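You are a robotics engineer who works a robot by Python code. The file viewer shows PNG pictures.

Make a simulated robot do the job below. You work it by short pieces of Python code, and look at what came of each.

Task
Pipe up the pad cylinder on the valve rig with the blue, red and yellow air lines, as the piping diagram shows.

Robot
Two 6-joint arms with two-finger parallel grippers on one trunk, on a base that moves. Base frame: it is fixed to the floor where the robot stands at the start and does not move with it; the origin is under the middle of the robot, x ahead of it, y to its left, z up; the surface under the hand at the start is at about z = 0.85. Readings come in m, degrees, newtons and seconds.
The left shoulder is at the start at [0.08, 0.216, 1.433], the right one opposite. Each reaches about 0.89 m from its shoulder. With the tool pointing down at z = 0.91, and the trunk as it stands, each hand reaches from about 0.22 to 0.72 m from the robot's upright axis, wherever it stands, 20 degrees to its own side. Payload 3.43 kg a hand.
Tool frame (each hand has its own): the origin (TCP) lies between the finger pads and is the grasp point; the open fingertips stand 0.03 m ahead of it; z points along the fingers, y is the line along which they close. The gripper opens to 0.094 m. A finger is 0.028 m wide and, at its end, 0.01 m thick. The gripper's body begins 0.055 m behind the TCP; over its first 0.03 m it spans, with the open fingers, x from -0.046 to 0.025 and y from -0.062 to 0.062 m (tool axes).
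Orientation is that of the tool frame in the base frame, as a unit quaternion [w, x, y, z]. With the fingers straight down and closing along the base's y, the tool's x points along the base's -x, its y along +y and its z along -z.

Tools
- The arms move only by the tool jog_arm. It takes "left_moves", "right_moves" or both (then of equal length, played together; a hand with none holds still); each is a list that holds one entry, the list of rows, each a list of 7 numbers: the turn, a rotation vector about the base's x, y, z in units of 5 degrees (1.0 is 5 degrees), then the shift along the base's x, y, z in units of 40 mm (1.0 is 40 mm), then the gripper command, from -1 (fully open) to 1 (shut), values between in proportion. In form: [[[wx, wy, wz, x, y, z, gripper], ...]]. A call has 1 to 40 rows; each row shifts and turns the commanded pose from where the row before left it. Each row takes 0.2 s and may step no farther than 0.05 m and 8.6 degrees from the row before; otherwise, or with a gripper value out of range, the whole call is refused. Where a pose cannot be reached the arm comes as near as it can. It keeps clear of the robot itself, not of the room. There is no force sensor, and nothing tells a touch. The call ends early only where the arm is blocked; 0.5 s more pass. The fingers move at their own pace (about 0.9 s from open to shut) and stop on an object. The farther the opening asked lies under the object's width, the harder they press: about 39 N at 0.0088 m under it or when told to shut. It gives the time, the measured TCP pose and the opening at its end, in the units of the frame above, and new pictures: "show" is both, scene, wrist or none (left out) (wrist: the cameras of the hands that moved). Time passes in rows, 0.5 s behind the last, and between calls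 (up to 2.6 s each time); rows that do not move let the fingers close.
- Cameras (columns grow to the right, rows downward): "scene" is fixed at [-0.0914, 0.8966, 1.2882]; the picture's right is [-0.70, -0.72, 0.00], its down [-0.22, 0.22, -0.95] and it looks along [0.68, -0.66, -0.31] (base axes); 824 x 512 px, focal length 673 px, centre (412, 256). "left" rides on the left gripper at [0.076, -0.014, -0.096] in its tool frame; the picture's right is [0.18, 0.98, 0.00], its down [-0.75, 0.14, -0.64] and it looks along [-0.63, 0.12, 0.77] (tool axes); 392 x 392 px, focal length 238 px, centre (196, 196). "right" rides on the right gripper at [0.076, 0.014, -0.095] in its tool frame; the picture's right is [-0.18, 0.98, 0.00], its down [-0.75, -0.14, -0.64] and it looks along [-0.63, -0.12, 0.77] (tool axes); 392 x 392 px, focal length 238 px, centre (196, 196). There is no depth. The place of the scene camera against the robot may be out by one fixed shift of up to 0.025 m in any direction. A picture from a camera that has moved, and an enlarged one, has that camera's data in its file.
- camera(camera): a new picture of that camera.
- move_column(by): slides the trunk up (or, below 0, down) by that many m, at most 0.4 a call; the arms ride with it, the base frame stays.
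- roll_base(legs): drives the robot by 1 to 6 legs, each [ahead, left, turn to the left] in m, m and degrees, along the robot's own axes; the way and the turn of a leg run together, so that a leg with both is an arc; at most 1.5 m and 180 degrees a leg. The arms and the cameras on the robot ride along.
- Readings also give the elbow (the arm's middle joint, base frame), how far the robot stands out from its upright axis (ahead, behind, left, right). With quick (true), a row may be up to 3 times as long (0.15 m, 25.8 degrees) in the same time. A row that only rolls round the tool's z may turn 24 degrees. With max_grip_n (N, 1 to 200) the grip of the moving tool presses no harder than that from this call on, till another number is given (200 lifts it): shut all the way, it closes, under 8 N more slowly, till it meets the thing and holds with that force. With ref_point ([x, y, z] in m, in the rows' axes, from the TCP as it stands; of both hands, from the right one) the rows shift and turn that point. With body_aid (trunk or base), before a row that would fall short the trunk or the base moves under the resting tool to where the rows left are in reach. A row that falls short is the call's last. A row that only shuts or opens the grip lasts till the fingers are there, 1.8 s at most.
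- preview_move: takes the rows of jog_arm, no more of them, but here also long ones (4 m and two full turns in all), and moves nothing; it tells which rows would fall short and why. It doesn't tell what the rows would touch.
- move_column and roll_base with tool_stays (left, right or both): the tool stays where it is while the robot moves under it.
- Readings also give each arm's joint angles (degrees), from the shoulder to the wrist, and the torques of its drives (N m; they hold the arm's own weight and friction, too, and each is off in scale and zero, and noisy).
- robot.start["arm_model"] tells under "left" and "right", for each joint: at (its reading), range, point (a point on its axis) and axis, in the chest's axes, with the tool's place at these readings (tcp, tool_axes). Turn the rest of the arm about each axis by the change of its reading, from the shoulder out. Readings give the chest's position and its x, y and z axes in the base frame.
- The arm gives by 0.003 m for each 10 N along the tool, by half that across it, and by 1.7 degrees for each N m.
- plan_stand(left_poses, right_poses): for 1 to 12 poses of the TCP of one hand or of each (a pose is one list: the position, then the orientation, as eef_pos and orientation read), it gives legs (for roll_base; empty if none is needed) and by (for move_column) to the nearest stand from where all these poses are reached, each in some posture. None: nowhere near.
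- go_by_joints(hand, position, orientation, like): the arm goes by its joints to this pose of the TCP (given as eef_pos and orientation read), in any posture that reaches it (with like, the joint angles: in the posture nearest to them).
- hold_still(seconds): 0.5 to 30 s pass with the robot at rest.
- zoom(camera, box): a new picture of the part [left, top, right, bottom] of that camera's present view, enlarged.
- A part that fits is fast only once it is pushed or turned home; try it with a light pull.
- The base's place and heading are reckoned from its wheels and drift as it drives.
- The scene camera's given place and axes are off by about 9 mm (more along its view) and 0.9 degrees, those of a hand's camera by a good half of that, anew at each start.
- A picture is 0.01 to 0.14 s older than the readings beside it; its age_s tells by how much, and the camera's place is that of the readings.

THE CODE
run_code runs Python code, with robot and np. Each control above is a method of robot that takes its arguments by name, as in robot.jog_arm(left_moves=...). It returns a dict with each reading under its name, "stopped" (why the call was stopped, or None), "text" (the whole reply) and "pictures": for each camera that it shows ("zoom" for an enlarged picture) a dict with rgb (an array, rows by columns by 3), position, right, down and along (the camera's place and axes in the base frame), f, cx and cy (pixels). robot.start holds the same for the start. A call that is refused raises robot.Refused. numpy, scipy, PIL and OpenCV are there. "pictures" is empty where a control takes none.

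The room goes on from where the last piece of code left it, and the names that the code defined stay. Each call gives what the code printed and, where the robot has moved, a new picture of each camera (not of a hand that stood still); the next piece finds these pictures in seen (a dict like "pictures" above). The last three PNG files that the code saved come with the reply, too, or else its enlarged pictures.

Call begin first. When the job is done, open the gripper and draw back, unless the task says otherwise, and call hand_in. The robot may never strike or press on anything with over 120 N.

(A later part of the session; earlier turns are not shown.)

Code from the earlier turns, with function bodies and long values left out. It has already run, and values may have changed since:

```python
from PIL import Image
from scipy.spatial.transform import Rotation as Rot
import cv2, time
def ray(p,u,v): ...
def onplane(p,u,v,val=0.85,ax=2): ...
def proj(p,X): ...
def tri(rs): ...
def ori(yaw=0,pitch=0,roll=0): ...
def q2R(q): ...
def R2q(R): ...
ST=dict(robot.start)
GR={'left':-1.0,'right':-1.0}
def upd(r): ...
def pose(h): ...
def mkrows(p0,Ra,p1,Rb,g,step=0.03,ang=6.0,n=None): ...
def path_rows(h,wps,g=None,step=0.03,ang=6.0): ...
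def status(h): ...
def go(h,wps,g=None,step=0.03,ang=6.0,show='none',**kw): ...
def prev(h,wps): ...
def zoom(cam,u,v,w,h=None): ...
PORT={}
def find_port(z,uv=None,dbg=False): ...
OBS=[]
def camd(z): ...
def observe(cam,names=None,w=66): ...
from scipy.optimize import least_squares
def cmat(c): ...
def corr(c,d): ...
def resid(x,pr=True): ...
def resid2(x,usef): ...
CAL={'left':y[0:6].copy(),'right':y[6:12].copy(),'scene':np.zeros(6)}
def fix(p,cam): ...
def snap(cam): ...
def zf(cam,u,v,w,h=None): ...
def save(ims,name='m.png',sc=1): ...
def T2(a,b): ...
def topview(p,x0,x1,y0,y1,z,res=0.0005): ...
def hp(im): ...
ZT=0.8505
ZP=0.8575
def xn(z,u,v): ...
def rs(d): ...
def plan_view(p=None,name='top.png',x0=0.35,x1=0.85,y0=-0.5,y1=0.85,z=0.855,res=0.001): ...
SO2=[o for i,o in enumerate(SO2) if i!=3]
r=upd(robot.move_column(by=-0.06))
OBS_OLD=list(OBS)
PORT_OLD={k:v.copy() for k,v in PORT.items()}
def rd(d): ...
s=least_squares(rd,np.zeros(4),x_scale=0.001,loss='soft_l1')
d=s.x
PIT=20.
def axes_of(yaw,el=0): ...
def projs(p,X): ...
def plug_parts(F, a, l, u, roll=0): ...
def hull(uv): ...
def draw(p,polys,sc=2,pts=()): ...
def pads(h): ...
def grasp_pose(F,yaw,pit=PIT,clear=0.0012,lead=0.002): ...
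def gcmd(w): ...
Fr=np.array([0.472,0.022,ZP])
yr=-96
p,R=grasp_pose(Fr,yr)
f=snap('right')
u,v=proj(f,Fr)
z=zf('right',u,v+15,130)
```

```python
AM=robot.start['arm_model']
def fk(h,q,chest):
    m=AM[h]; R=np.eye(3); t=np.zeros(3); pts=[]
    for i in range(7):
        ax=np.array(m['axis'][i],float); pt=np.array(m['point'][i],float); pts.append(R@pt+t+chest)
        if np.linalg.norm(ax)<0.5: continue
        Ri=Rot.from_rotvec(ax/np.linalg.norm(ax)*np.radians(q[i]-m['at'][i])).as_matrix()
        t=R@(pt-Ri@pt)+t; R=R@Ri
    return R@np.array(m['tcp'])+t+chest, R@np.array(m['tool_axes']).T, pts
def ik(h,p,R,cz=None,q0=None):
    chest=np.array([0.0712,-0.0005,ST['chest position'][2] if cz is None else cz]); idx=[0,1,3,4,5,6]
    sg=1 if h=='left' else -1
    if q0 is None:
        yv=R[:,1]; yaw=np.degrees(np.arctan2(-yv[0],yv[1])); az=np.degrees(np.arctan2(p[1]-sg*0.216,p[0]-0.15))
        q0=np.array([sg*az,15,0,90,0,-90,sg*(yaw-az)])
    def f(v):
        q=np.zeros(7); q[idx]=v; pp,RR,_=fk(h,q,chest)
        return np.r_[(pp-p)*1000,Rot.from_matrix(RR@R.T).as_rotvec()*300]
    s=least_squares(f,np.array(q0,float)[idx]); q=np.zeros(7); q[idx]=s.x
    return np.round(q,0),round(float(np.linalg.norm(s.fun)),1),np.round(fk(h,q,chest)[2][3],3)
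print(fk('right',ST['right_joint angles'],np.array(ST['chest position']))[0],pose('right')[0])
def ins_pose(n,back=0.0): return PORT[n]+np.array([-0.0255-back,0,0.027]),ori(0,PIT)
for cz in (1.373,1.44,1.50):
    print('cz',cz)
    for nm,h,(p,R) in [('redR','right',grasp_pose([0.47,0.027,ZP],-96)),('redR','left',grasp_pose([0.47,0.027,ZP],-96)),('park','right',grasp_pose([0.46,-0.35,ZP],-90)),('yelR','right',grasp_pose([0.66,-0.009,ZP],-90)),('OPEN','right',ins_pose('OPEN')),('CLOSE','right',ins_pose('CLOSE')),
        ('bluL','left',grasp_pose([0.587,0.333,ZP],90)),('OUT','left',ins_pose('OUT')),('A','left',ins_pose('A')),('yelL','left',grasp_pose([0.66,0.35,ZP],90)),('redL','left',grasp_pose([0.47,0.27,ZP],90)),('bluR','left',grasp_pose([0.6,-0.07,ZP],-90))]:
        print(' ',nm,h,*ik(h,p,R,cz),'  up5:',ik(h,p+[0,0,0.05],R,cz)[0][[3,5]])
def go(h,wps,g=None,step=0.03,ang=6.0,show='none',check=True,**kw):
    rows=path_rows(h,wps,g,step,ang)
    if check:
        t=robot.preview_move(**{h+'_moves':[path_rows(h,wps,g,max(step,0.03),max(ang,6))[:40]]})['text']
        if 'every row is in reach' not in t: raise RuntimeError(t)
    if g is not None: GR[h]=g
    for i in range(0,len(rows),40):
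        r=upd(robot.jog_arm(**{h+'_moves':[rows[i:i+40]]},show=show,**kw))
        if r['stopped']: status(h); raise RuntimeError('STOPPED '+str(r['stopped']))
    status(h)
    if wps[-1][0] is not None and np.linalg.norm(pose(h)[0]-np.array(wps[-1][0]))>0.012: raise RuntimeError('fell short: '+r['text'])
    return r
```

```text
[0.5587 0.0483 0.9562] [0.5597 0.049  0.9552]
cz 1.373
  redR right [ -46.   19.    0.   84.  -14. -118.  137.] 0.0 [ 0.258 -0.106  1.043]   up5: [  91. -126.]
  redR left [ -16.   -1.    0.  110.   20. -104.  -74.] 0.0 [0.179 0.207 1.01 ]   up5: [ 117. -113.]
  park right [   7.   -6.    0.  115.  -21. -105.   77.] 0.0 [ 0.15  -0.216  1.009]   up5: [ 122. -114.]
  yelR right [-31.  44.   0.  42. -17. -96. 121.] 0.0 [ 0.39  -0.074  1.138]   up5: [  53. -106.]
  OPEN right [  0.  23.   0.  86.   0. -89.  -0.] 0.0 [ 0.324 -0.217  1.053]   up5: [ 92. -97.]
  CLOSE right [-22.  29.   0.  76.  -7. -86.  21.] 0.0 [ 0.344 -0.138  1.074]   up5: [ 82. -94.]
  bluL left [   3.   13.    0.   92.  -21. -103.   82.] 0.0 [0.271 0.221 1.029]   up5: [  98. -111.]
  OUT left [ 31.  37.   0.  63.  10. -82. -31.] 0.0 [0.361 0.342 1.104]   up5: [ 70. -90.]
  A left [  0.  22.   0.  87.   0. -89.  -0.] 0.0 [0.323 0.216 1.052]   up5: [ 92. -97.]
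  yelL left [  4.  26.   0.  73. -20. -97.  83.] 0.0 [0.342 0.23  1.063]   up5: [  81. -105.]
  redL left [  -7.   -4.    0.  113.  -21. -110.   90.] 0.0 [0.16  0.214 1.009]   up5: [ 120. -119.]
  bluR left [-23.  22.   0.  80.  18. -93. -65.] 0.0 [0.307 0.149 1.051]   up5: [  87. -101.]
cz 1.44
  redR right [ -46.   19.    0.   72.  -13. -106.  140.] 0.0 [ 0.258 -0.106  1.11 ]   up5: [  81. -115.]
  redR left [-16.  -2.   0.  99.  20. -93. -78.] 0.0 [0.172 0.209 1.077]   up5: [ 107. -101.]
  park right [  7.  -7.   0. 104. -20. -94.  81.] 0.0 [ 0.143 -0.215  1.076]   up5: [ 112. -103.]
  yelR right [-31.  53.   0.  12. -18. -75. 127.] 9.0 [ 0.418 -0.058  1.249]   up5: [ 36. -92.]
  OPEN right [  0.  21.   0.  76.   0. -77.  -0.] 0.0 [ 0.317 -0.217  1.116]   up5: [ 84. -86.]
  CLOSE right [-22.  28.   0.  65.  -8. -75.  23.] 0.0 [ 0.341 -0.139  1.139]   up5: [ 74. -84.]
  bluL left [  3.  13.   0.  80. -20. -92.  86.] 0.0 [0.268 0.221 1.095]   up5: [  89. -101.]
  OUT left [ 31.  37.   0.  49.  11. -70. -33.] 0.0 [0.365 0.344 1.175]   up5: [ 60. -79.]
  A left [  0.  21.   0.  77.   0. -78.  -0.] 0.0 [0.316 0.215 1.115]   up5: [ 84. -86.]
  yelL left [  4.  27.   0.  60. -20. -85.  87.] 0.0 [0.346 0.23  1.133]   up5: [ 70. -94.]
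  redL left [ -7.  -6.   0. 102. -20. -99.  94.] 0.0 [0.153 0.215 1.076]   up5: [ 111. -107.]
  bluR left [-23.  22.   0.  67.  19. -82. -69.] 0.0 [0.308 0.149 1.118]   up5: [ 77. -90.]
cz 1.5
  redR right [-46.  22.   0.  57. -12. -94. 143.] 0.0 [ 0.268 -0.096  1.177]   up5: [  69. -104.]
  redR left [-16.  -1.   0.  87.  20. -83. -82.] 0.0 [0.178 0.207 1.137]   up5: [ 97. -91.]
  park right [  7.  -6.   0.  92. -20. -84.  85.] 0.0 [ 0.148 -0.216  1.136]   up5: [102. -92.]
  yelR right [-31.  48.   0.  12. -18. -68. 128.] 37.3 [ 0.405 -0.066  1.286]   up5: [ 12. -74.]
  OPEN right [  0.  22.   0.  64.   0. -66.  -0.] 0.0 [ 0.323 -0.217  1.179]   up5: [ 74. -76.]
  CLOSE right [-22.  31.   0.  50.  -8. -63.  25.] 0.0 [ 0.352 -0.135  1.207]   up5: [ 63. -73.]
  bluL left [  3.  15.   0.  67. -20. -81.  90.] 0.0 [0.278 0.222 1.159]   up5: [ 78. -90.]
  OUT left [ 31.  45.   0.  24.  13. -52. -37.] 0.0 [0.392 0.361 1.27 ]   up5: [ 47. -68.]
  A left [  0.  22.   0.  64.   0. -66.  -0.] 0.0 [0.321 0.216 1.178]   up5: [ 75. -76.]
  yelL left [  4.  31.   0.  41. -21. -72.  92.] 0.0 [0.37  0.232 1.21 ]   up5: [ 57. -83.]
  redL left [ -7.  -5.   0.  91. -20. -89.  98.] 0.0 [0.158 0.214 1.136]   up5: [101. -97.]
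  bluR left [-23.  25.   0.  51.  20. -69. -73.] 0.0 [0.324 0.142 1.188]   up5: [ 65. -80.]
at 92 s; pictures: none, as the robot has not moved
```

```python
def column(cz):
    r=upd(robot.move_column(by=float(cz-ST['chest position'][2]))); print('chest',ST['chest position'],r['stopped'])
def cmask(im,col):
    hsv=cv2.cvtColor(im,cv2.COLOR_RGB2HSV); H,S,Vv=[hsv[...,i].astype(int) for i in range(3)]
    if col=='red': return ((H<8)|(H>170))&(S>85)&(Vv>60)
    if col=='yellow': return (H>18)&(H<34)&(S>70)&(Vv>140)
    if col=='blue': return (H>104)&(H<120)&(S>140)&(Vv>70)
def sdf_poly(h,G):
    # signed distance (inside positive) to a convex polygon
    c=h.mean(0); e=np.roll(h,-1,0)-h; n=np.c_[-e[:,1],e[:,0]]; L=np.linalg.norm(n,axis=1); k=L>1e-6; n=n[k]/L[k,None]; h=h[k]
    n*=np.sign(((c-h)*n).sum(1))[:,None]
    return np.min(G@n.T-(h*n).sum(1),axis=1)
def fit_plug(z,col,F0,yaw0,fit_roll=True,zp=None):
    m=cmask(z['rgb'],col).astype(np.float32); H,W=m.shape
    yy,xx=np.mgrid[0:H:2,0:W:2]; G=np.c_[xx.ravel()+0.5,yy.ravel()+0.5]; mv=cv2.GaussianBlur(m,(0,0),0.8)[::2,::2].ravel()
    v=np.array([F0[0]*1000,F0[1]*1000,yaw0,0.]); zz=ZP if zp is None else zp
    for sig in (14,7,3,1.2):
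        Fc=np.array([v[0]/1000,v[1]/1000,zz]); a,l,u=axes_of(v[2]); body,pin,fer=plug_parts(Fc,a,l,u)
        t=np.linspace(0,2*np.pi,12,endpoint=False); ci=np.cos(t)[:,None]*l+np.sin(t)[:,None]*u
        hose=np.r_[Fc-0.026*a+0.006*ci,Fc-0.08*a+0.012*ci]
        keep=(sdf_poly(hull(projs(z,body)),G)>-3*sig-8)&(sdf_poly(hull(projs(z,hose)),G)<-1)
        Gk=G[keep]; mk=cv2.GaussianBlur(m,(0,0),sig*1.6)[::2,::2].ravel()[keep]
        def f(w):
            b=plug_parts(np.array([w[0]/1000,w[1]/1000,zz]),*axes_of(w[2]),roll=w[3])[0]
            uv=projs(z,b); hh=uv[cv2.convexHull(uv.astype(np.float32),returnPoints=False)[:,0]]
            return np.r_[1/(1+np.exp(-np.clip(sdf_poly(hh,Gk)/sig,-30,30)))-mk,w[3]*(0.02 if fit_roll and sig<5 else 5),(w[2]-v[2])*(0.3 if sig>5 else 0.01)]
        s=least_squares(f,v,diff_step=None,x_scale=[1,1,3,5],loss='soft_l1',f_scale=0.3); v=s.x
    return np.array([v[0]/1000,v[1]/1000,zz]),v[2],v[3]
def look_plug(h,col,F0,yaw0,w=120,name='m.png'):
    f=snap(h); u,v=proj(f,F0); z=zf(h,u,v,w); F,yw,ro=fit_plug(z,col,F0,yaw0)
    print('plug',F,round(yw,1),round(ro,1)); save([draw(z,list(plug_parts(F,*axes_of(yw),roll=ro))+pads(h))],name); return F,yw
Fr,yr,ro=fit_plug(z,'red',Fr+[0,0.004,0],yr); print(Fr,yr,ro)
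column(1.45)
p,R=grasp_pose(Fr,yr)
go('right',[(p+[0,0,0.07],R),(p+[0,0,0.035],R)],g=gcmd(0.045))
Fr,yr=look_plug('right','red',Fr,yr)
```

```text
[0.4711 0.0271 0.8575] -96.15377945279292 1.94759670533885
chest [0.0707, -0.0003, 1.4495] None
Traceback (most recent call last):
  File "code21", line 36, in <module>
    go('right',[(p+[0,0,0.07],R),(p+[0,0,0.035],R)],g=gcmd(0.045))
    ~~^^^^^^^^^^^^^^^^^^^^^^^^^^^^^^^^^^^^^^^^^^^^^^^^^^^^^^^^^^^^
  File "code20", line 33, in go
    if 'every row is in reach' not in t: raise RuntimeError(t)
                                         ^^^^^^^^^^^^^^^^^^^^^
RuntimeError: right hand would fall short: row 1, 2, 4, 6 (row 1: joint 5 at its end (1 is at the shoulder); short by 0.009 m and 3.0 degrees; another posture of the arm reaches the last pose; with body_aid the robot looks for a place from which the rows are in reach)
at 94 s; pictures: scene, right, left
```

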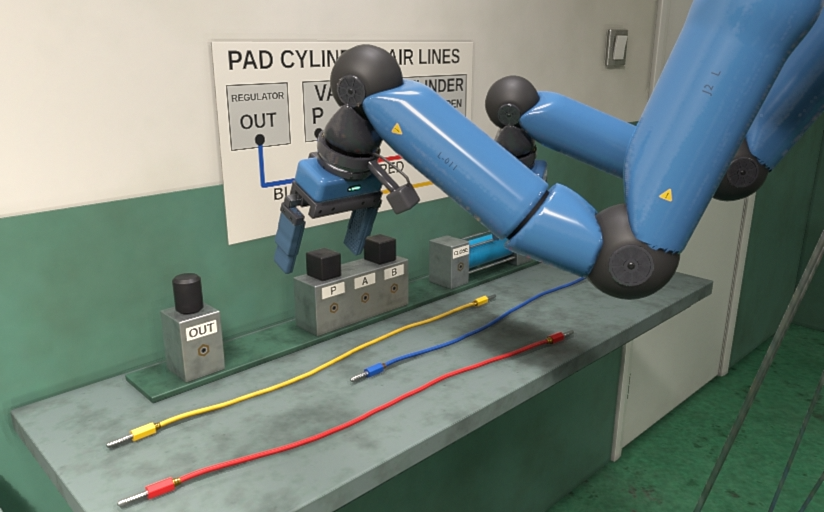

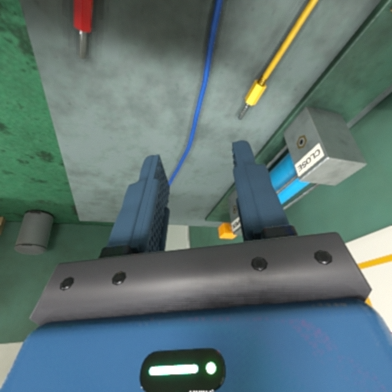

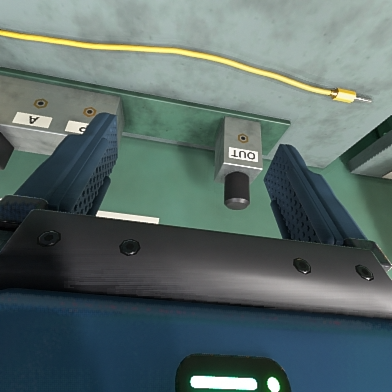

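```python
p0,Rc=pose('right')
go('right',[([p0[0],p0[1],0.93],Rc),(p+[0,0,0.035],R)],g=gcmd(0.045))
Fr,yr=look_plug('right','red',Fr,yr)
```

```text
right t 96.0 [0.4724 0.0514 0.9194] yaw -96.2 pitch 19.8 roll 0.0 open 0.0453 q [-45.6, 18.4, 0.0, 77.3, -12.9, -110.9, 138.8] stop None
plug [0.472  0.0274 0.8575] -95.9 1.6
at 96 s; pictures: scene, right, m.png
```

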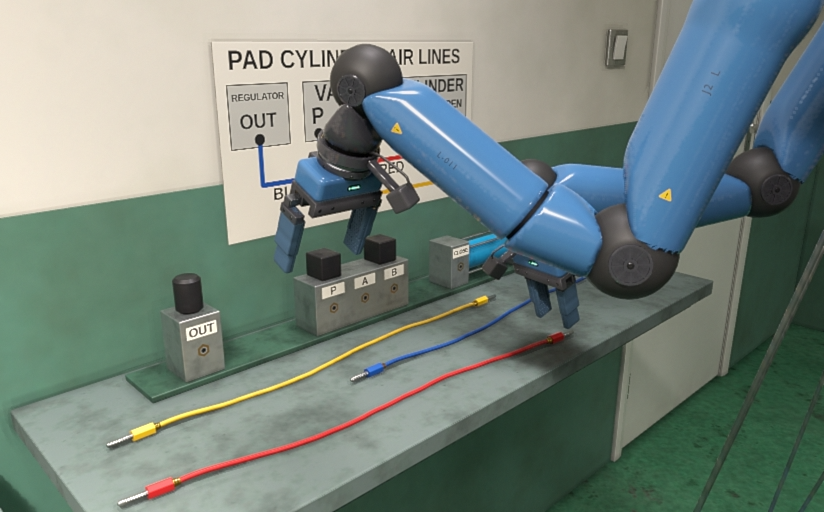

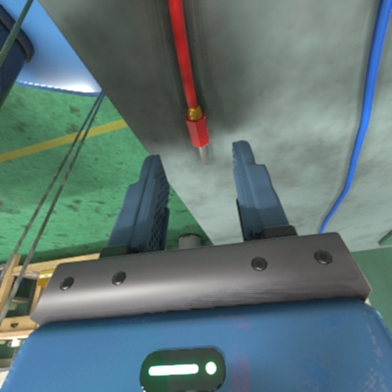

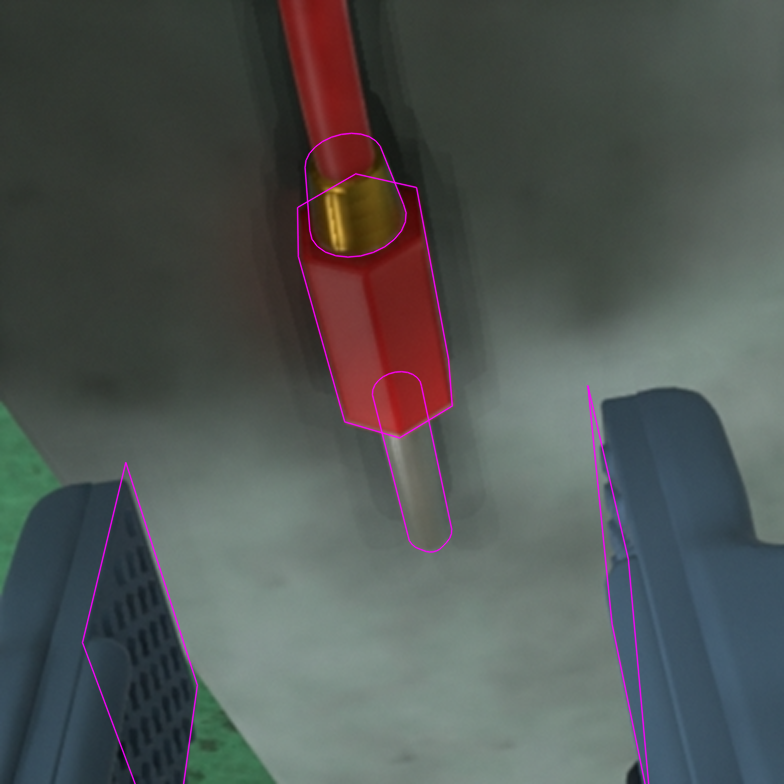

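```python
def grip(h,g,**kw):
    GR[h]=g; r=upd(robot.jog_arm(**{h+'_moves':[[[0,0,0,0,0,0,g],[0,0,0,0,0,0,g]]]},**kw)); status(h); return r
def nudge(h,d,rv=(0,0,0),n=None,g=None,**kw):
    d=np.array(d,float); rv=np.array(rv,float)
    if n is None: n=max(1,int(np.ceil(np.linalg.norm(d)/0.01)),int(np.ceil(np.linalg.norm(rv)/4)))
    if g is not None: GR[h]=g
    r=upd(robot.jog_arm(**{h+'_moves':[[[*map(float,rv/n/5),*map(float,d/n/0.04),float(GR[h])]]*n]},**kw)); status(h); return r
p,R=grasp_pose(Fr,yr)
go('right',[(p+[0,0,0.004],R)],step=0.012); go('right',[(p,R)],step=0.004); print('target',p)
za=zf('scene',555,330,138)
grip('right',1.0)
zb=zf('scene',555,330,138)
nudge('right',[0,0,0.015])
zc=zf('scene',555,330,138)
Image.fromarray(np.vstack([za['rgb'][100:420],zb['rgb'][100:420],zc['rgb'][60:380]])).save('m.png')
z=zf('right',205,160,110); save([z['rgb']],'m2.png',2)
```

```text
right t 97.0 [0.4744 0.0517 0.8896] yaw -96.1 pitch 19.8 roll -0.0 open 0.0453 q [-45.5, 19.2, 0.0, 70.7, -12.5, -105.3, 139.9] stop None
right t 97.9 [0.4749 0.0538 0.8846] yaw -95.6 pitch 20.4 roll 0.0 open 0.0453 q [-45.9, 19.9, 0.0, 68.6, -13.0, -104.4, 140.0] stop None
target [0.4746 0.0527 0.8847]
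right t 98.8 [0.4749 0.0535 0.8847] yaw -95.7 pitch 20.4 roll -0.1 open 0.0135 q [-45.8, 19.8, 0.0, 68.7, -12.9, -104.4, 140.0] stop None
right t 99.8 [0.4745 0.0543 0.898 ] yaw -95.7 pitch 20.4 roll -0.1 open 0.0135 q [-45.8, 19.5, 0.0, 71.9, -13.0, -107.2, 139.4] stop None
at 100 s; pictures: scene, right, m.png, m2.png
```

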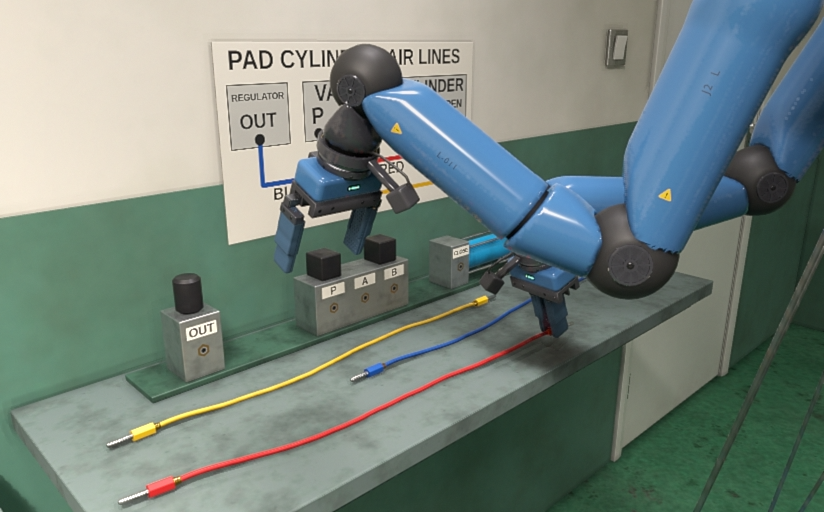

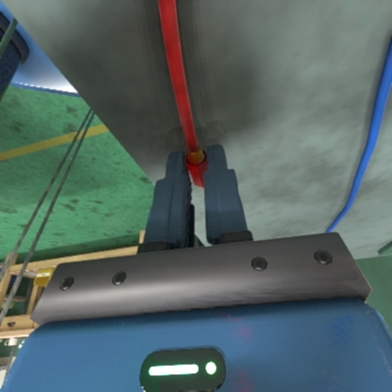

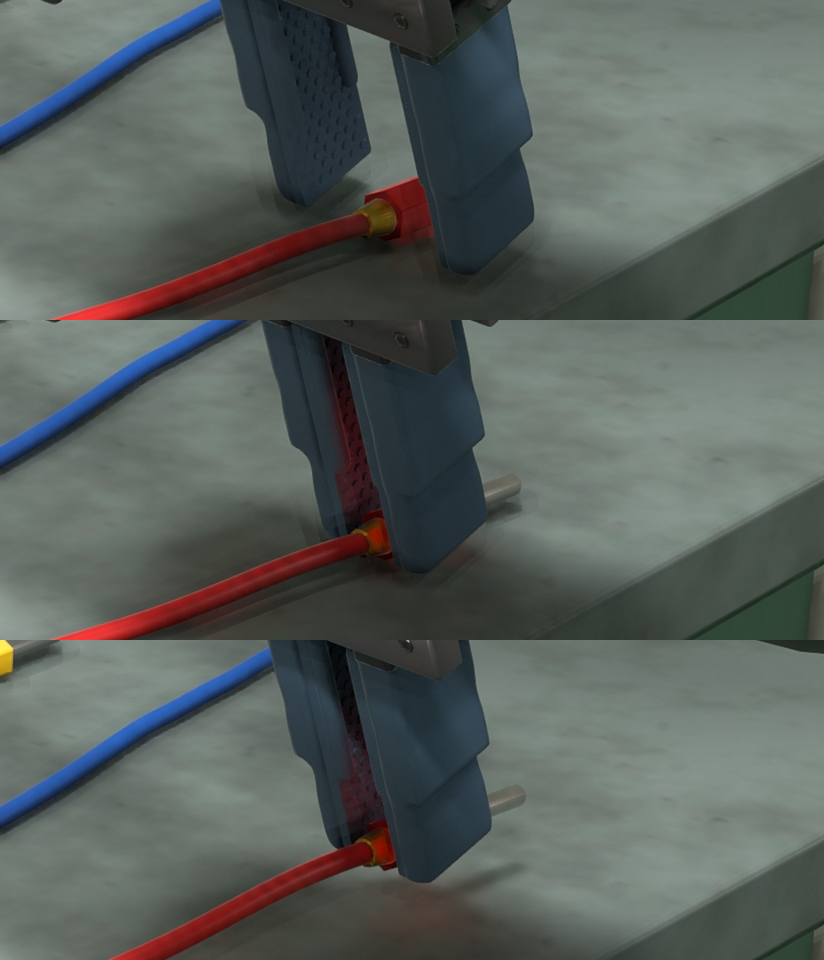

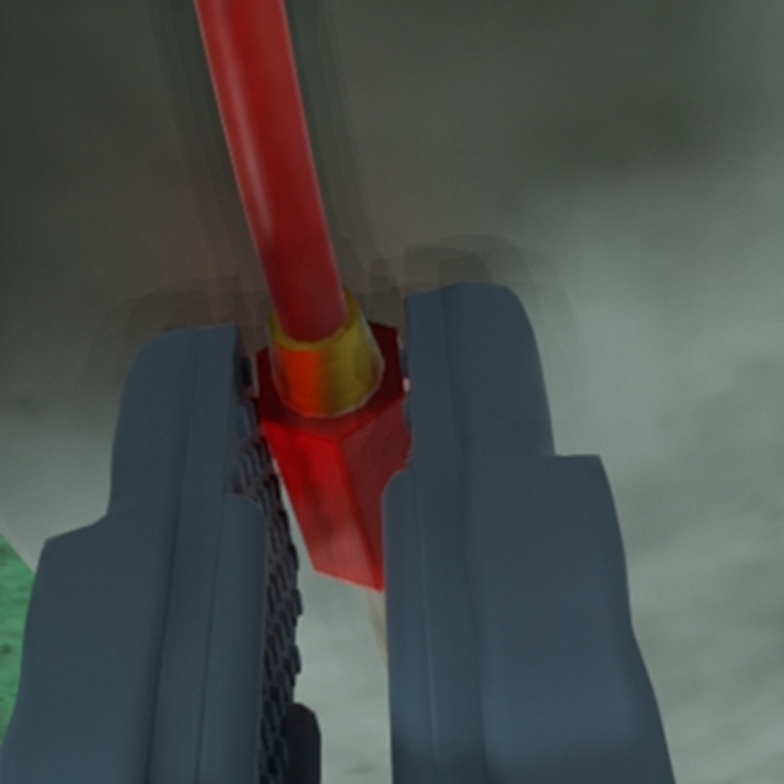

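```python
go('right',[([0.468,-0.05,0.897],ori(-92,20)),([0.468,-0.33,0.897],ori(-90,20))],step=0.02)
plan_view()
```

```text
right t 104.3 [ 0.4688 -0.3307  0.8987] yaw -90.4 pitch 19.9 roll 0.2 open 0.0135 q [8.1, -5.9, 0.0, 103.7, -19.8, -94.4, 80.3] stop None
at 104 s; pictures: scene, right, top.png
```

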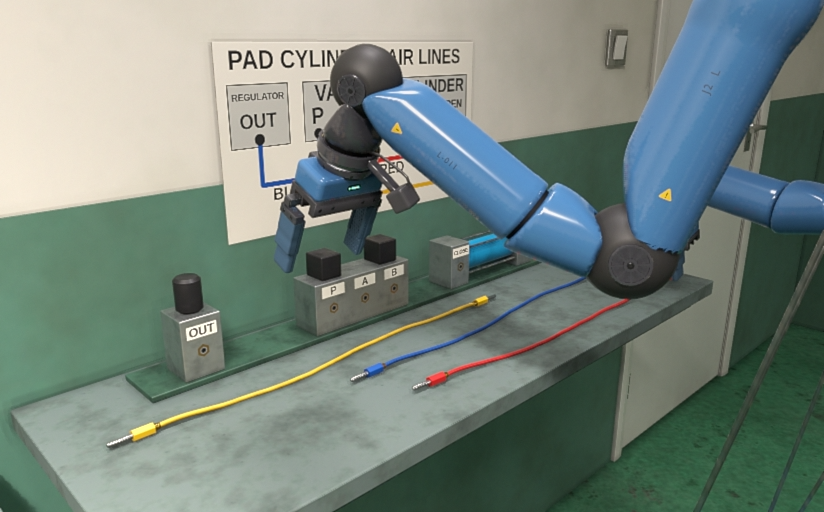

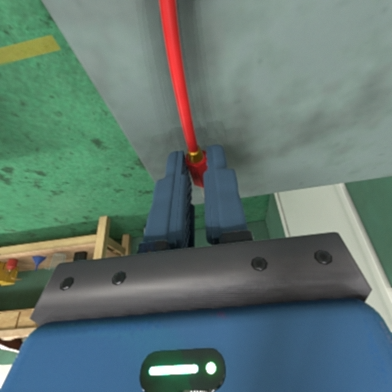

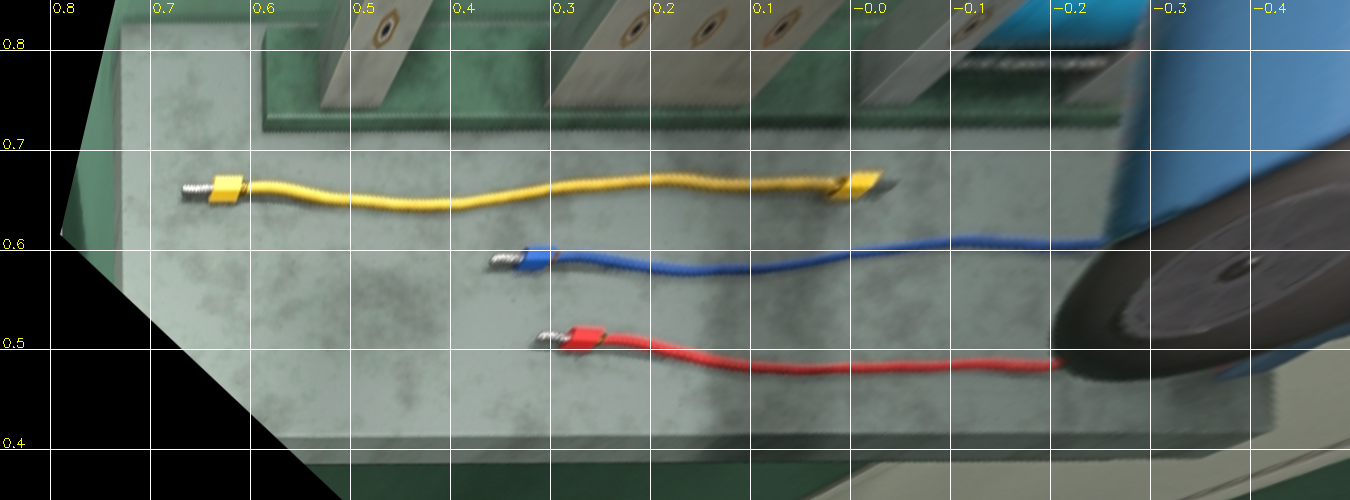

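```python
go('right',[([0.468,-0.333,0.8853],ori(-90,20))],step=0.005)
grip('right',gcmd(0.045))
go('right',[([0.468,-0.333,0.92],ori(-90,20))],step=0.015)
Fr,yr=look_plug('right','red',np.array([0.468,-0.359,ZP]),-90,name='m0.png')
go('right',[([0.50,-0.3,0.96],ori(-90,20)),([0.60,-0.1,1.0],ori(-90,20))])
column(1.39)
Fy=np.array([0.661,-0.009,ZP]); yy_=-90
p,R=grasp_pose(Fy,yy_)
print(ik('right',p,R),ik('right',p+[0,0,0.04],R))
go('right',[(p+[-0.01,0,0.06],R),(p+[0,0,0.035],R)])
Fy,yy_=look_plug('right','yellow',Fy,yy_)
```

```text
right t 105.2 [ 0.4678 -0.3326  0.8843] yaw -89.9 pitch 20.0 roll 0.2 open 0.0135 q [8.6, -6.0, 0.0, 101.2, -19.7, -91.7, 80.2] stop None
right t 106.4 [ 0.4676 -0.3331  0.8856] yaw -89.9 pitch 19.7 roll -0.2 open 0.0454 q [8.7, -5.7, 0.0, 101.1, -19.4, -92.2, 79.9] stop None
right t 107.6 [ 0.4665 -0.3331  0.9192] yaw -89.8 pitch 20.4 roll -0.0 open 0.0454 q [8.4, -5.8, 0.0, 107.2, -20.3, -97.7, 78.1] stop None
plug [ 0.4682 -0.3593  0.8575] -89.9 2.7
right t 110.4 [ 0.6028 -0.0998  0.9975] yaw -89.9 pitch 19.6 roll -0.0 open 0.0454 q [-22.3, 22.5, 0.0, 85.4, -20.0, -114.2, 104.9] stop None
chest [0.0712, 0.0003, 1.3917] None
(array([-31.,  46.,   0.,  35., -17., -91., 122.]), 0.0, array([ 0.397, -0.07 ,  1.167])) (array([ -31.,   43.,    0.,   47.,  -17., -100.,  119.]), 0.0, array([ 0.388, -0.076,  1.154]))
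right t 113.3 [0.6609 0.0132 0.919 ] yaw -90.0 pitch 20.2 roll 0.0 open 0.0454 q [-30.5, 43.2, 0.0, 46.2, -17.5, -99.4, 119.2] stop None
plug [ 0.6594 -0.009   0.8575] -90.0 -4.7
at 113 s; pictures: scene, right, left, m0.png, m.png
```

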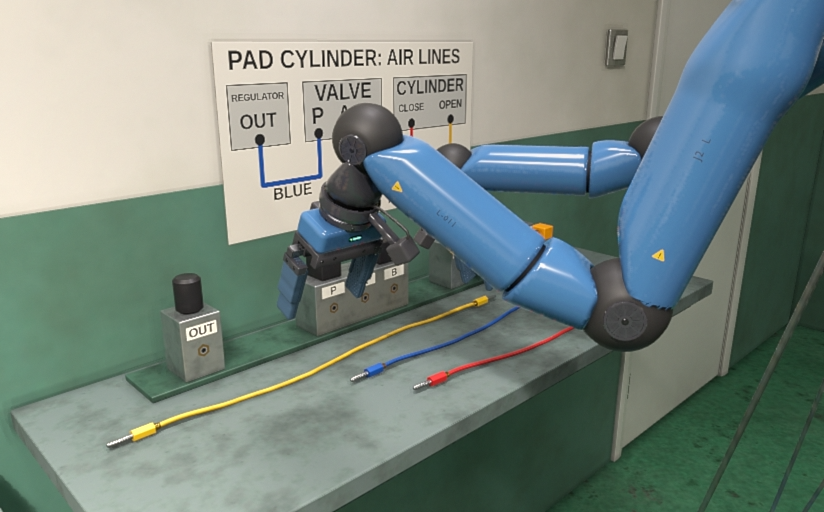

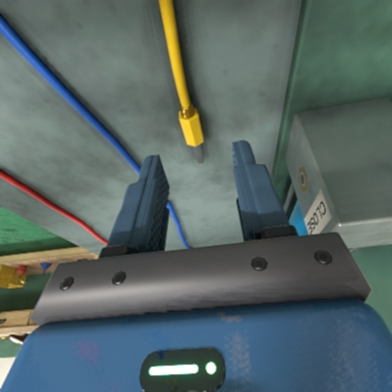

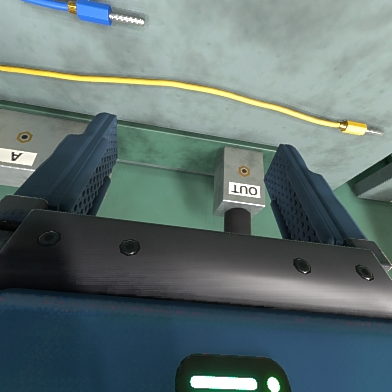

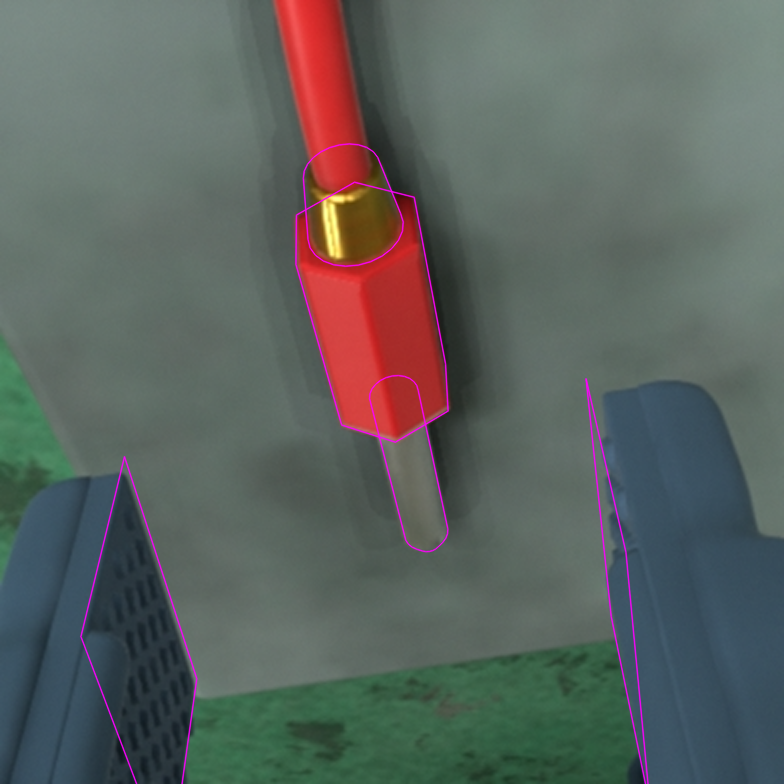

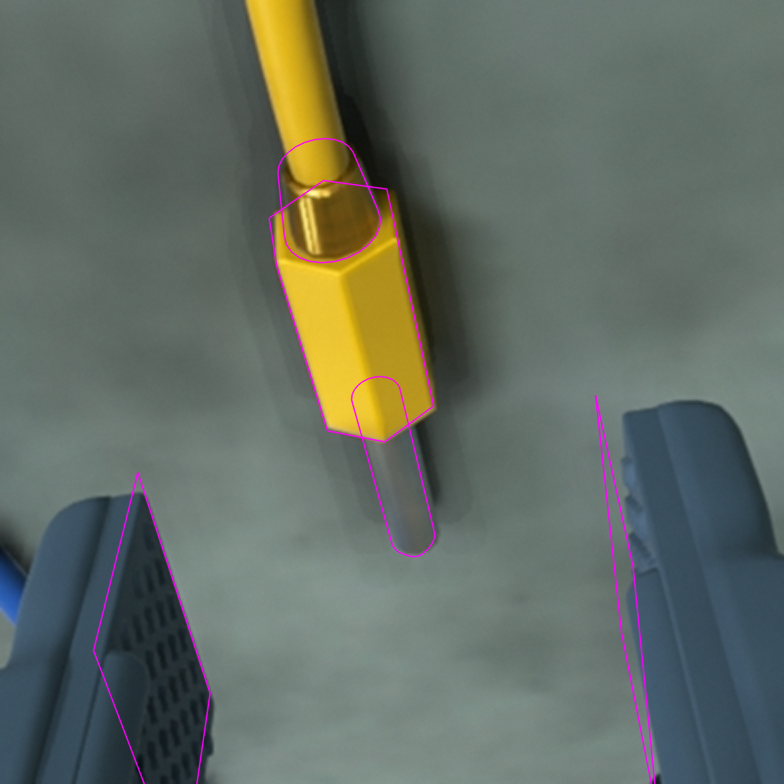

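```python
MOUNT={}
for h in('left','right'):
    T=[];seenv=set()
    for o in OBS_OLD+OBS:
        if o['cam']!=h or o['view'] in seenv: continue
        seenv.add(o['view']); p_,R_=o['pose']; T.append((R_.T@(o['c']['position']-p_),R_.T@cmat(o['c'])))
    t=np.array([a for a,b in T]); Rm=Rot.from_matrix([b for a,b in T]).mean()
    print(h,t.mean(0),t.std(0)*1000,np.degrees((Rot.from_matrix([b for a,b in T])*Rm.inv()).as_rotvec().std(0)))
    MOUNT[h]=(t.mean(0),Rm.as_matrix())
for i in range(3):
    r=robot.camera(camera='right'); print({k:v for k,v in r.items() if k in('t','right_eef_pos','right_orientation')}, r['pictures']['right']['position'])
for i in range(4):
    r=upd(robot.hold_still(seconds=0.5)); c=robot.camera(camera='right')['pictures']['right']; p_,R_=pose('right'); print(r['t'],p_,r['right_orientation'],c['position'],R_.T@(c['position']-p_))
print(r['text'])
```

```text
left [ 0.0763 -0.0147 -0.0966] [0.5417 0.8021 0.9884] [0.0698 0.0848 0.0658]
right [ 0.075   0.0137 -0.095 ] [0.8637 0.7374 1.0854] [0.1089 0.092  0.07  ]
{} [0.6769 0.1178 0.9832]
{} [0.6769 0.1178 0.9832]
{} [0.6769 0.1178 0.9832]
113.8 [0.6605 0.0128 0.9185] [0.125, 0.696, 0.696, -0.123] [0.6764 0.1173 0.9828] [ 0.0759  0.0161 -0.0964]
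114.3 [0.6602 0.0132 0.9186] [0.125, 0.696, 0.696, -0.123] [0.676  0.1171 0.9809] [ 0.076   0.016  -0.0943]
114.8 [0.6602 0.0132 0.9186] [0.125, 0.696, 0.696, -0.123] [0.676  0.117  0.9809] [ 0.0759  0.016  -0.0943]
115.3 [0.6603 0.0131 0.9186] [0.125, 0.696, 0.696, -0.123] [0.676  0.117  0.9809] [ 0.076   0.0159 -0.0943]
t: 115.3
left_eef_pos: [0.5612, 0.4196, 1.0195]
left_orientation: [0.215, 0.0, 0.977, -0.001]
left_opening: 0.0938
left_joint angles: [32.3, 11.3, 0.0, 115.8, 13.6, -105.4, -26.3]
left_joint torques: [-0.56, 9.47, 0.59, 5.07, 0.25, 0.41, 0.0]
left_elbow: [0.243, 0.2733, 1.0441]
right_eef_pos: [0.6603, 0.0131, 0.9186]
right_orientation: [0.125, 0.696, 0.696, -0.123]
right_opening: 0.0454
right_joint angles: [-30.4, 42.9, 0.0, 46.5, -17.5, -99.4, 119.0]
right_joint torques: [0.49, 27.34, -0.01, 5.94, -0.39, -0.19, -0.08]
right_elbow: [0.3898, -0.0756, 1.1526]
trunk travel left (down, up): [-0.722, 0.118]
robot x, y, heading: [0.0708, 0.0019, -0.1]
stands out: [0.642, 0.376, 0.482, 0.311]
chest position: [0.0717, -0.0001, 1.3908]
chest axes: [[1.0, 0.0005, -0.0002], [-0.0005, 1.0, -0.0001], [0.0002, 0.0001, 1.0]]
at 115 s; pictures: scene
```

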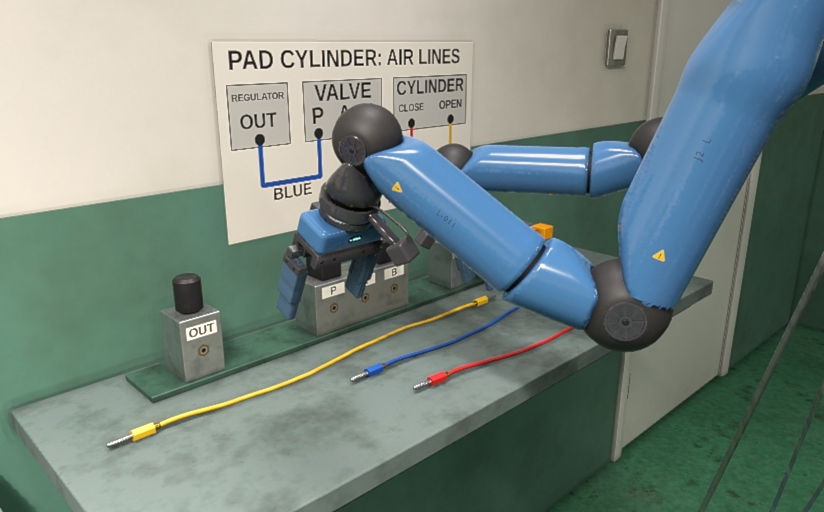

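```python
def fuse(h,c):
    # tool pose from TCP reading and the camera's given place together
    p1,Ra=pose(h); t,Rm=MOUNT[h]; Rb=cmat(c)@Rm.T
    R=Rot.from_matrix([Ra,Rb]).mean().as_matrix(); p2=np.array(c['position'])-R@t
    return (p1+p2)/2,R
def fix2(c,h):
    if h=='scene': return fix(c,h)
    p,R=fuse(h,c); t,Rm=MOUNT[h]; M=R@Rm; q=dict(c); q.update(position=p+R@t,right=M[:,0],down=M[:,1],along=M[:,2])
    q=fix(q,h); q['tool']=(p,R); return q
def snap(cam): return fix2(robot.camera(camera=cam)['pictures'][cam],cam)
def zf(cam,u,v,w,h=None): return fix2(zoom(cam,u,v,w,h),cam)
def zat(cam,X,w):
    u,v=proj(snap(cam),X); return zf(cam,u,v,w)
def pads(h,z=None):
    p,R=pose(h) if z is None else z['tool']; o=ST[h+'_opening']/2
    return [np.array([p+R@np.array([sx*0.014,sy*o,zz]) for sx in(-1,1) for zz in (0.0,0.03)]) for sy in(-1,1)]
def look_plug(h,col,F0,yaw0,w=120,name='m.png'):
    z=zat(h,F0,w); F,yw,ro=fit_plug(z,col,F0,yaw0)
    print('plug',F,round(yw,1),round(ro,1)); save([draw(z,list(plug_parts(F,*axes_of(yw),roll=ro))+pads(h,z))],name); return F,yw
def settle(): return upd(robot.hold_still(seconds=0.5))
def fine(h,p,R,n=2):
    z=snap(h); pe,Re=z['tool']; d=np.array(p)-pe; rv=Rot.from_matrix(R@Re.T).as_rotvec(degrees=True)
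    print('fine',np.round(d*1000,1),np.round(rv,2)); return nudge(h,d,rv,n=max(n,int(np.ceil(np.linalg.norm(d)/0.004))))
Fy,yy_=look_plug('right','yellow',Fy,yy_)
p,R=grasp_pose(Fy,yy_)
go('right',[(p+[0,0,0.005],R)],step=0.012); fine('right',p,R)
z=zat('right',Fy,110); F2,y2,r2=fit_plug(z,'yellow',Fy,yy_); pt,Rt=z['tool']
print('plug in tool before closing',Rt.T@(F2-pt),y2,'tool',pt)
im1=draw(z,list(plug_parts(F2,*axes_of(y2),roll=r2))+pads('right',z))
grip('right',1.0)
z=zat('right',Fy,110); pt2,Rt2=z['tool']
HOLD={}
Ft=Rt.T@(F2-pt); Ft[1]=0; at=Rt.T@axes_of(y2)[0]; at[1]=0; at/=np.linalg.norm(at); HOLD['right']=(Ft,at); print(HOLD)
def held(h,tool):
    p,R=tool; Ft,at=HOLD[h]; a=R@at; l=R[:,1]-a*(R[:,1]@a); l/=np.linalg.norm(l); return p+R@Ft,a,l,np.cross(a,l)
im2=draw(z,list(plug_parts(*held('right',z['tool']))))
save([im1,im2],'m.png')
nudge('right',[0,0,0.02])
```

```text
plug [ 0.6586 -0.0083  0.8575] -89.8 -4.1
right t 116.5 [0.6591 0.0169 0.8906] yaw -90.0 pitch 20.2 roll 0.2 open 0.0454 q [-31.0, 44.7, 0.0, 38.0, -17.2, -93.1, 121.6] stop None
fine [-0.6 -0.2 -6.1] [0.13 0.12 0.11]
right t 117.2 [0.6577 0.0198 0.8844] yaw -90.0 pitch 20.2 roll 0.2 open 0.0454 q [-31.1, 45.0, 0.0, 36.2, -17.2, -91.8, 122.1] stop None
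plug in tool before closing [-0.0144 -0.0001  0.0341] -91.44863762872305 tool [0.6577 0.0191 0.8846]
right t 118.6 [0.6584 0.0196 0.884 ] yaw -89.9 pitch 19.9 roll -0.2 open 0.0133 q [-30.9, 45.4, 0.0, 35.6, -16.9, -91.6, 121.9] stop None
{'right': (array([-0.0144,  0.    ,  0.0341]), array([-0.9387,  0.    ,  0.3448]))}
right t 119.5 [0.6593 0.0192 0.9048] yaw -89.9 pitch 19.9 roll -0.2 open 0.0 q [-30.9, 43.8, 0.0, 42.4, -17.0, -96.5, 120.4] stop None
at 120 s; pictures: scene, right, m.png
```

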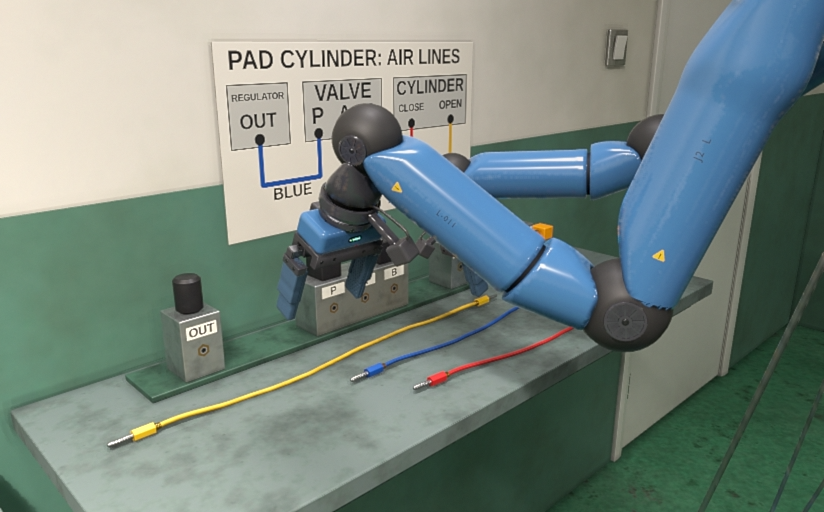

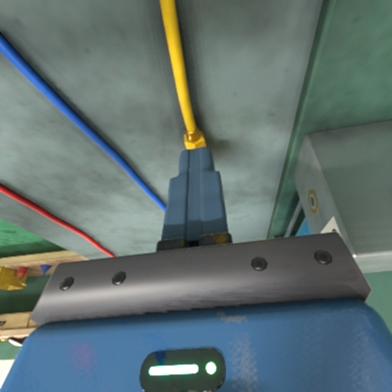

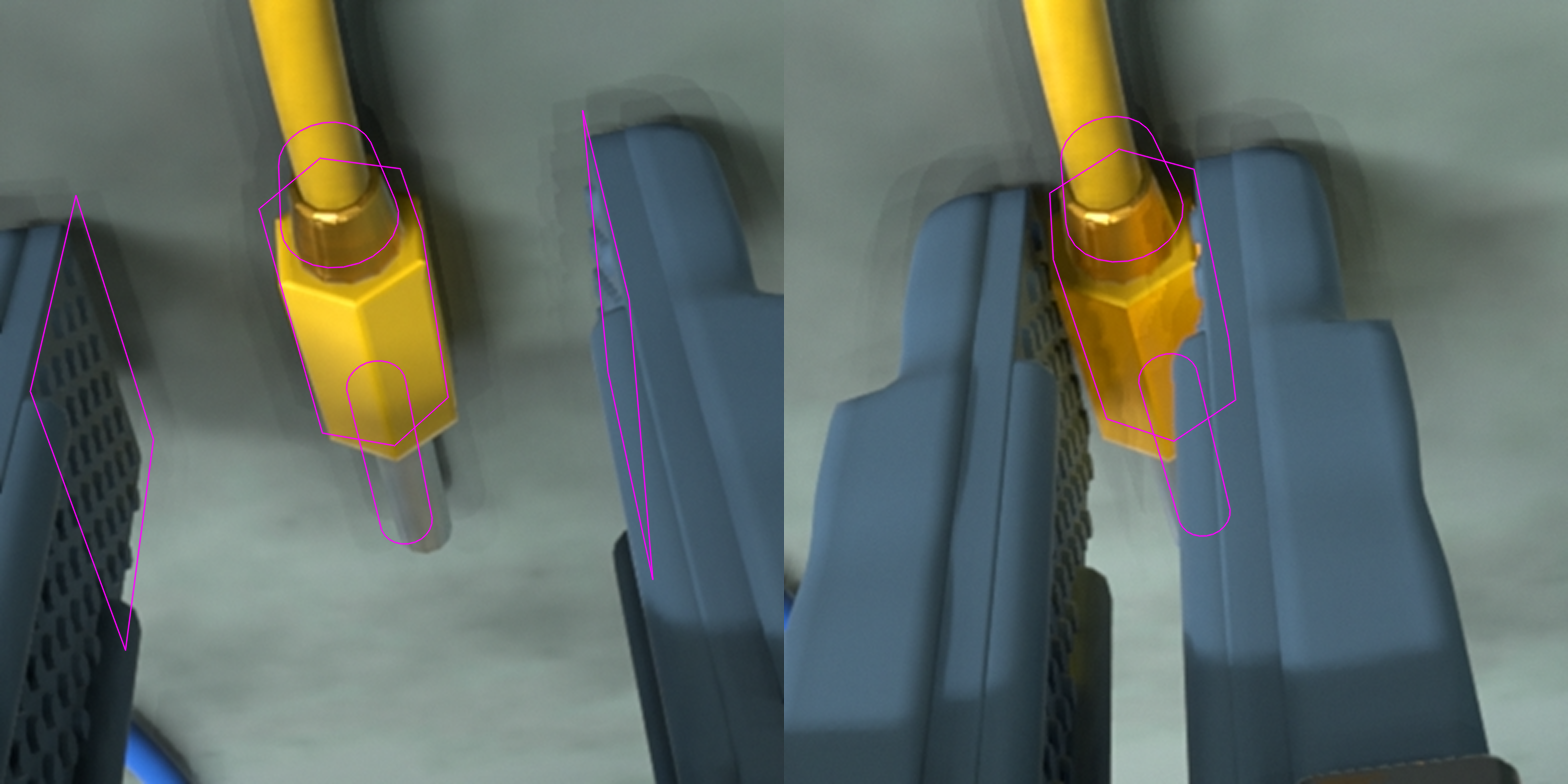

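```python
nudge('right',[0,0,0.012]); grip('right',gcmd(0.045))
Fy,yy_=look_plug('right','yellow',Fy,yy_,name='m0.png')
go('left',[([0.52,0.50,0.97],ori(55,20,0))])
pt,Rt=snap('left')['tool']
def grid(z,p,R,yv,xs,zs,sc=1):
    im=cv2.resize(z['rgb'],None,fx=sc,fy=sc,interpolation=cv2.INTER_CUBIC)
    for xv in xs:
        for zv in zs:
            c=proj(z,p+R@np.array([xv,yv,zv]))*sc-0.5; cv2.circle(im,(int(round(c[0])),int(round(c[1]))),2,(255,0,255) if (abs(xv)>1e-6 and abs(zv)>1e-6) else (255,255,0),-1)
    return im
z=zat('scene',pt+Rt@[0,0,-0.04],260); im=grid(z,pt,Rt,0.047,np.arange(-0.05,0.051,0.01),np.arange(-0.1,0.041,0.01),2); Image.fromarray(im).save('m.png')
z=zat('scene',pt+Rt@[0,0,0.01],138); im=grid(z,pt,Rt,-0.047,[-0.014,0,0.014],[-0.01,0,0.01,0.02,0.03],2); Image.fromarray(im).save('m2.png')
```

```text
right t 120.3 [0.6592 0.0174 0.9156] yaw -89.9 pitch 19.9 roll -0.2 open 0.0 q [-30.8, 43.2, 0.0, 45.6, -17.1, -99.0, 119.5] stop None
right t 121.5 [0.6601 0.0173 0.9156] yaw -90.0 pitch 19.9 roll -0.3 open 0.0447 q [-30.8, 43.5, 0.0, 45.1, -17.1, -98.8, 119.6] stop None
plug [ 0.6566 -0.0112  0.8575] -89.4 -4.8
left t 124.1 [0.5187 0.5005 0.969 ] yaw 55.1 pitch 20.2 roll 0.1 open 0.0938 q [34.6, 10.3, 0.0, 108.3, -7.2, -99.5, 18.1] stop None
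at 124 s; pictures: scene, right, left, m0.png, m.png, m2.png
```

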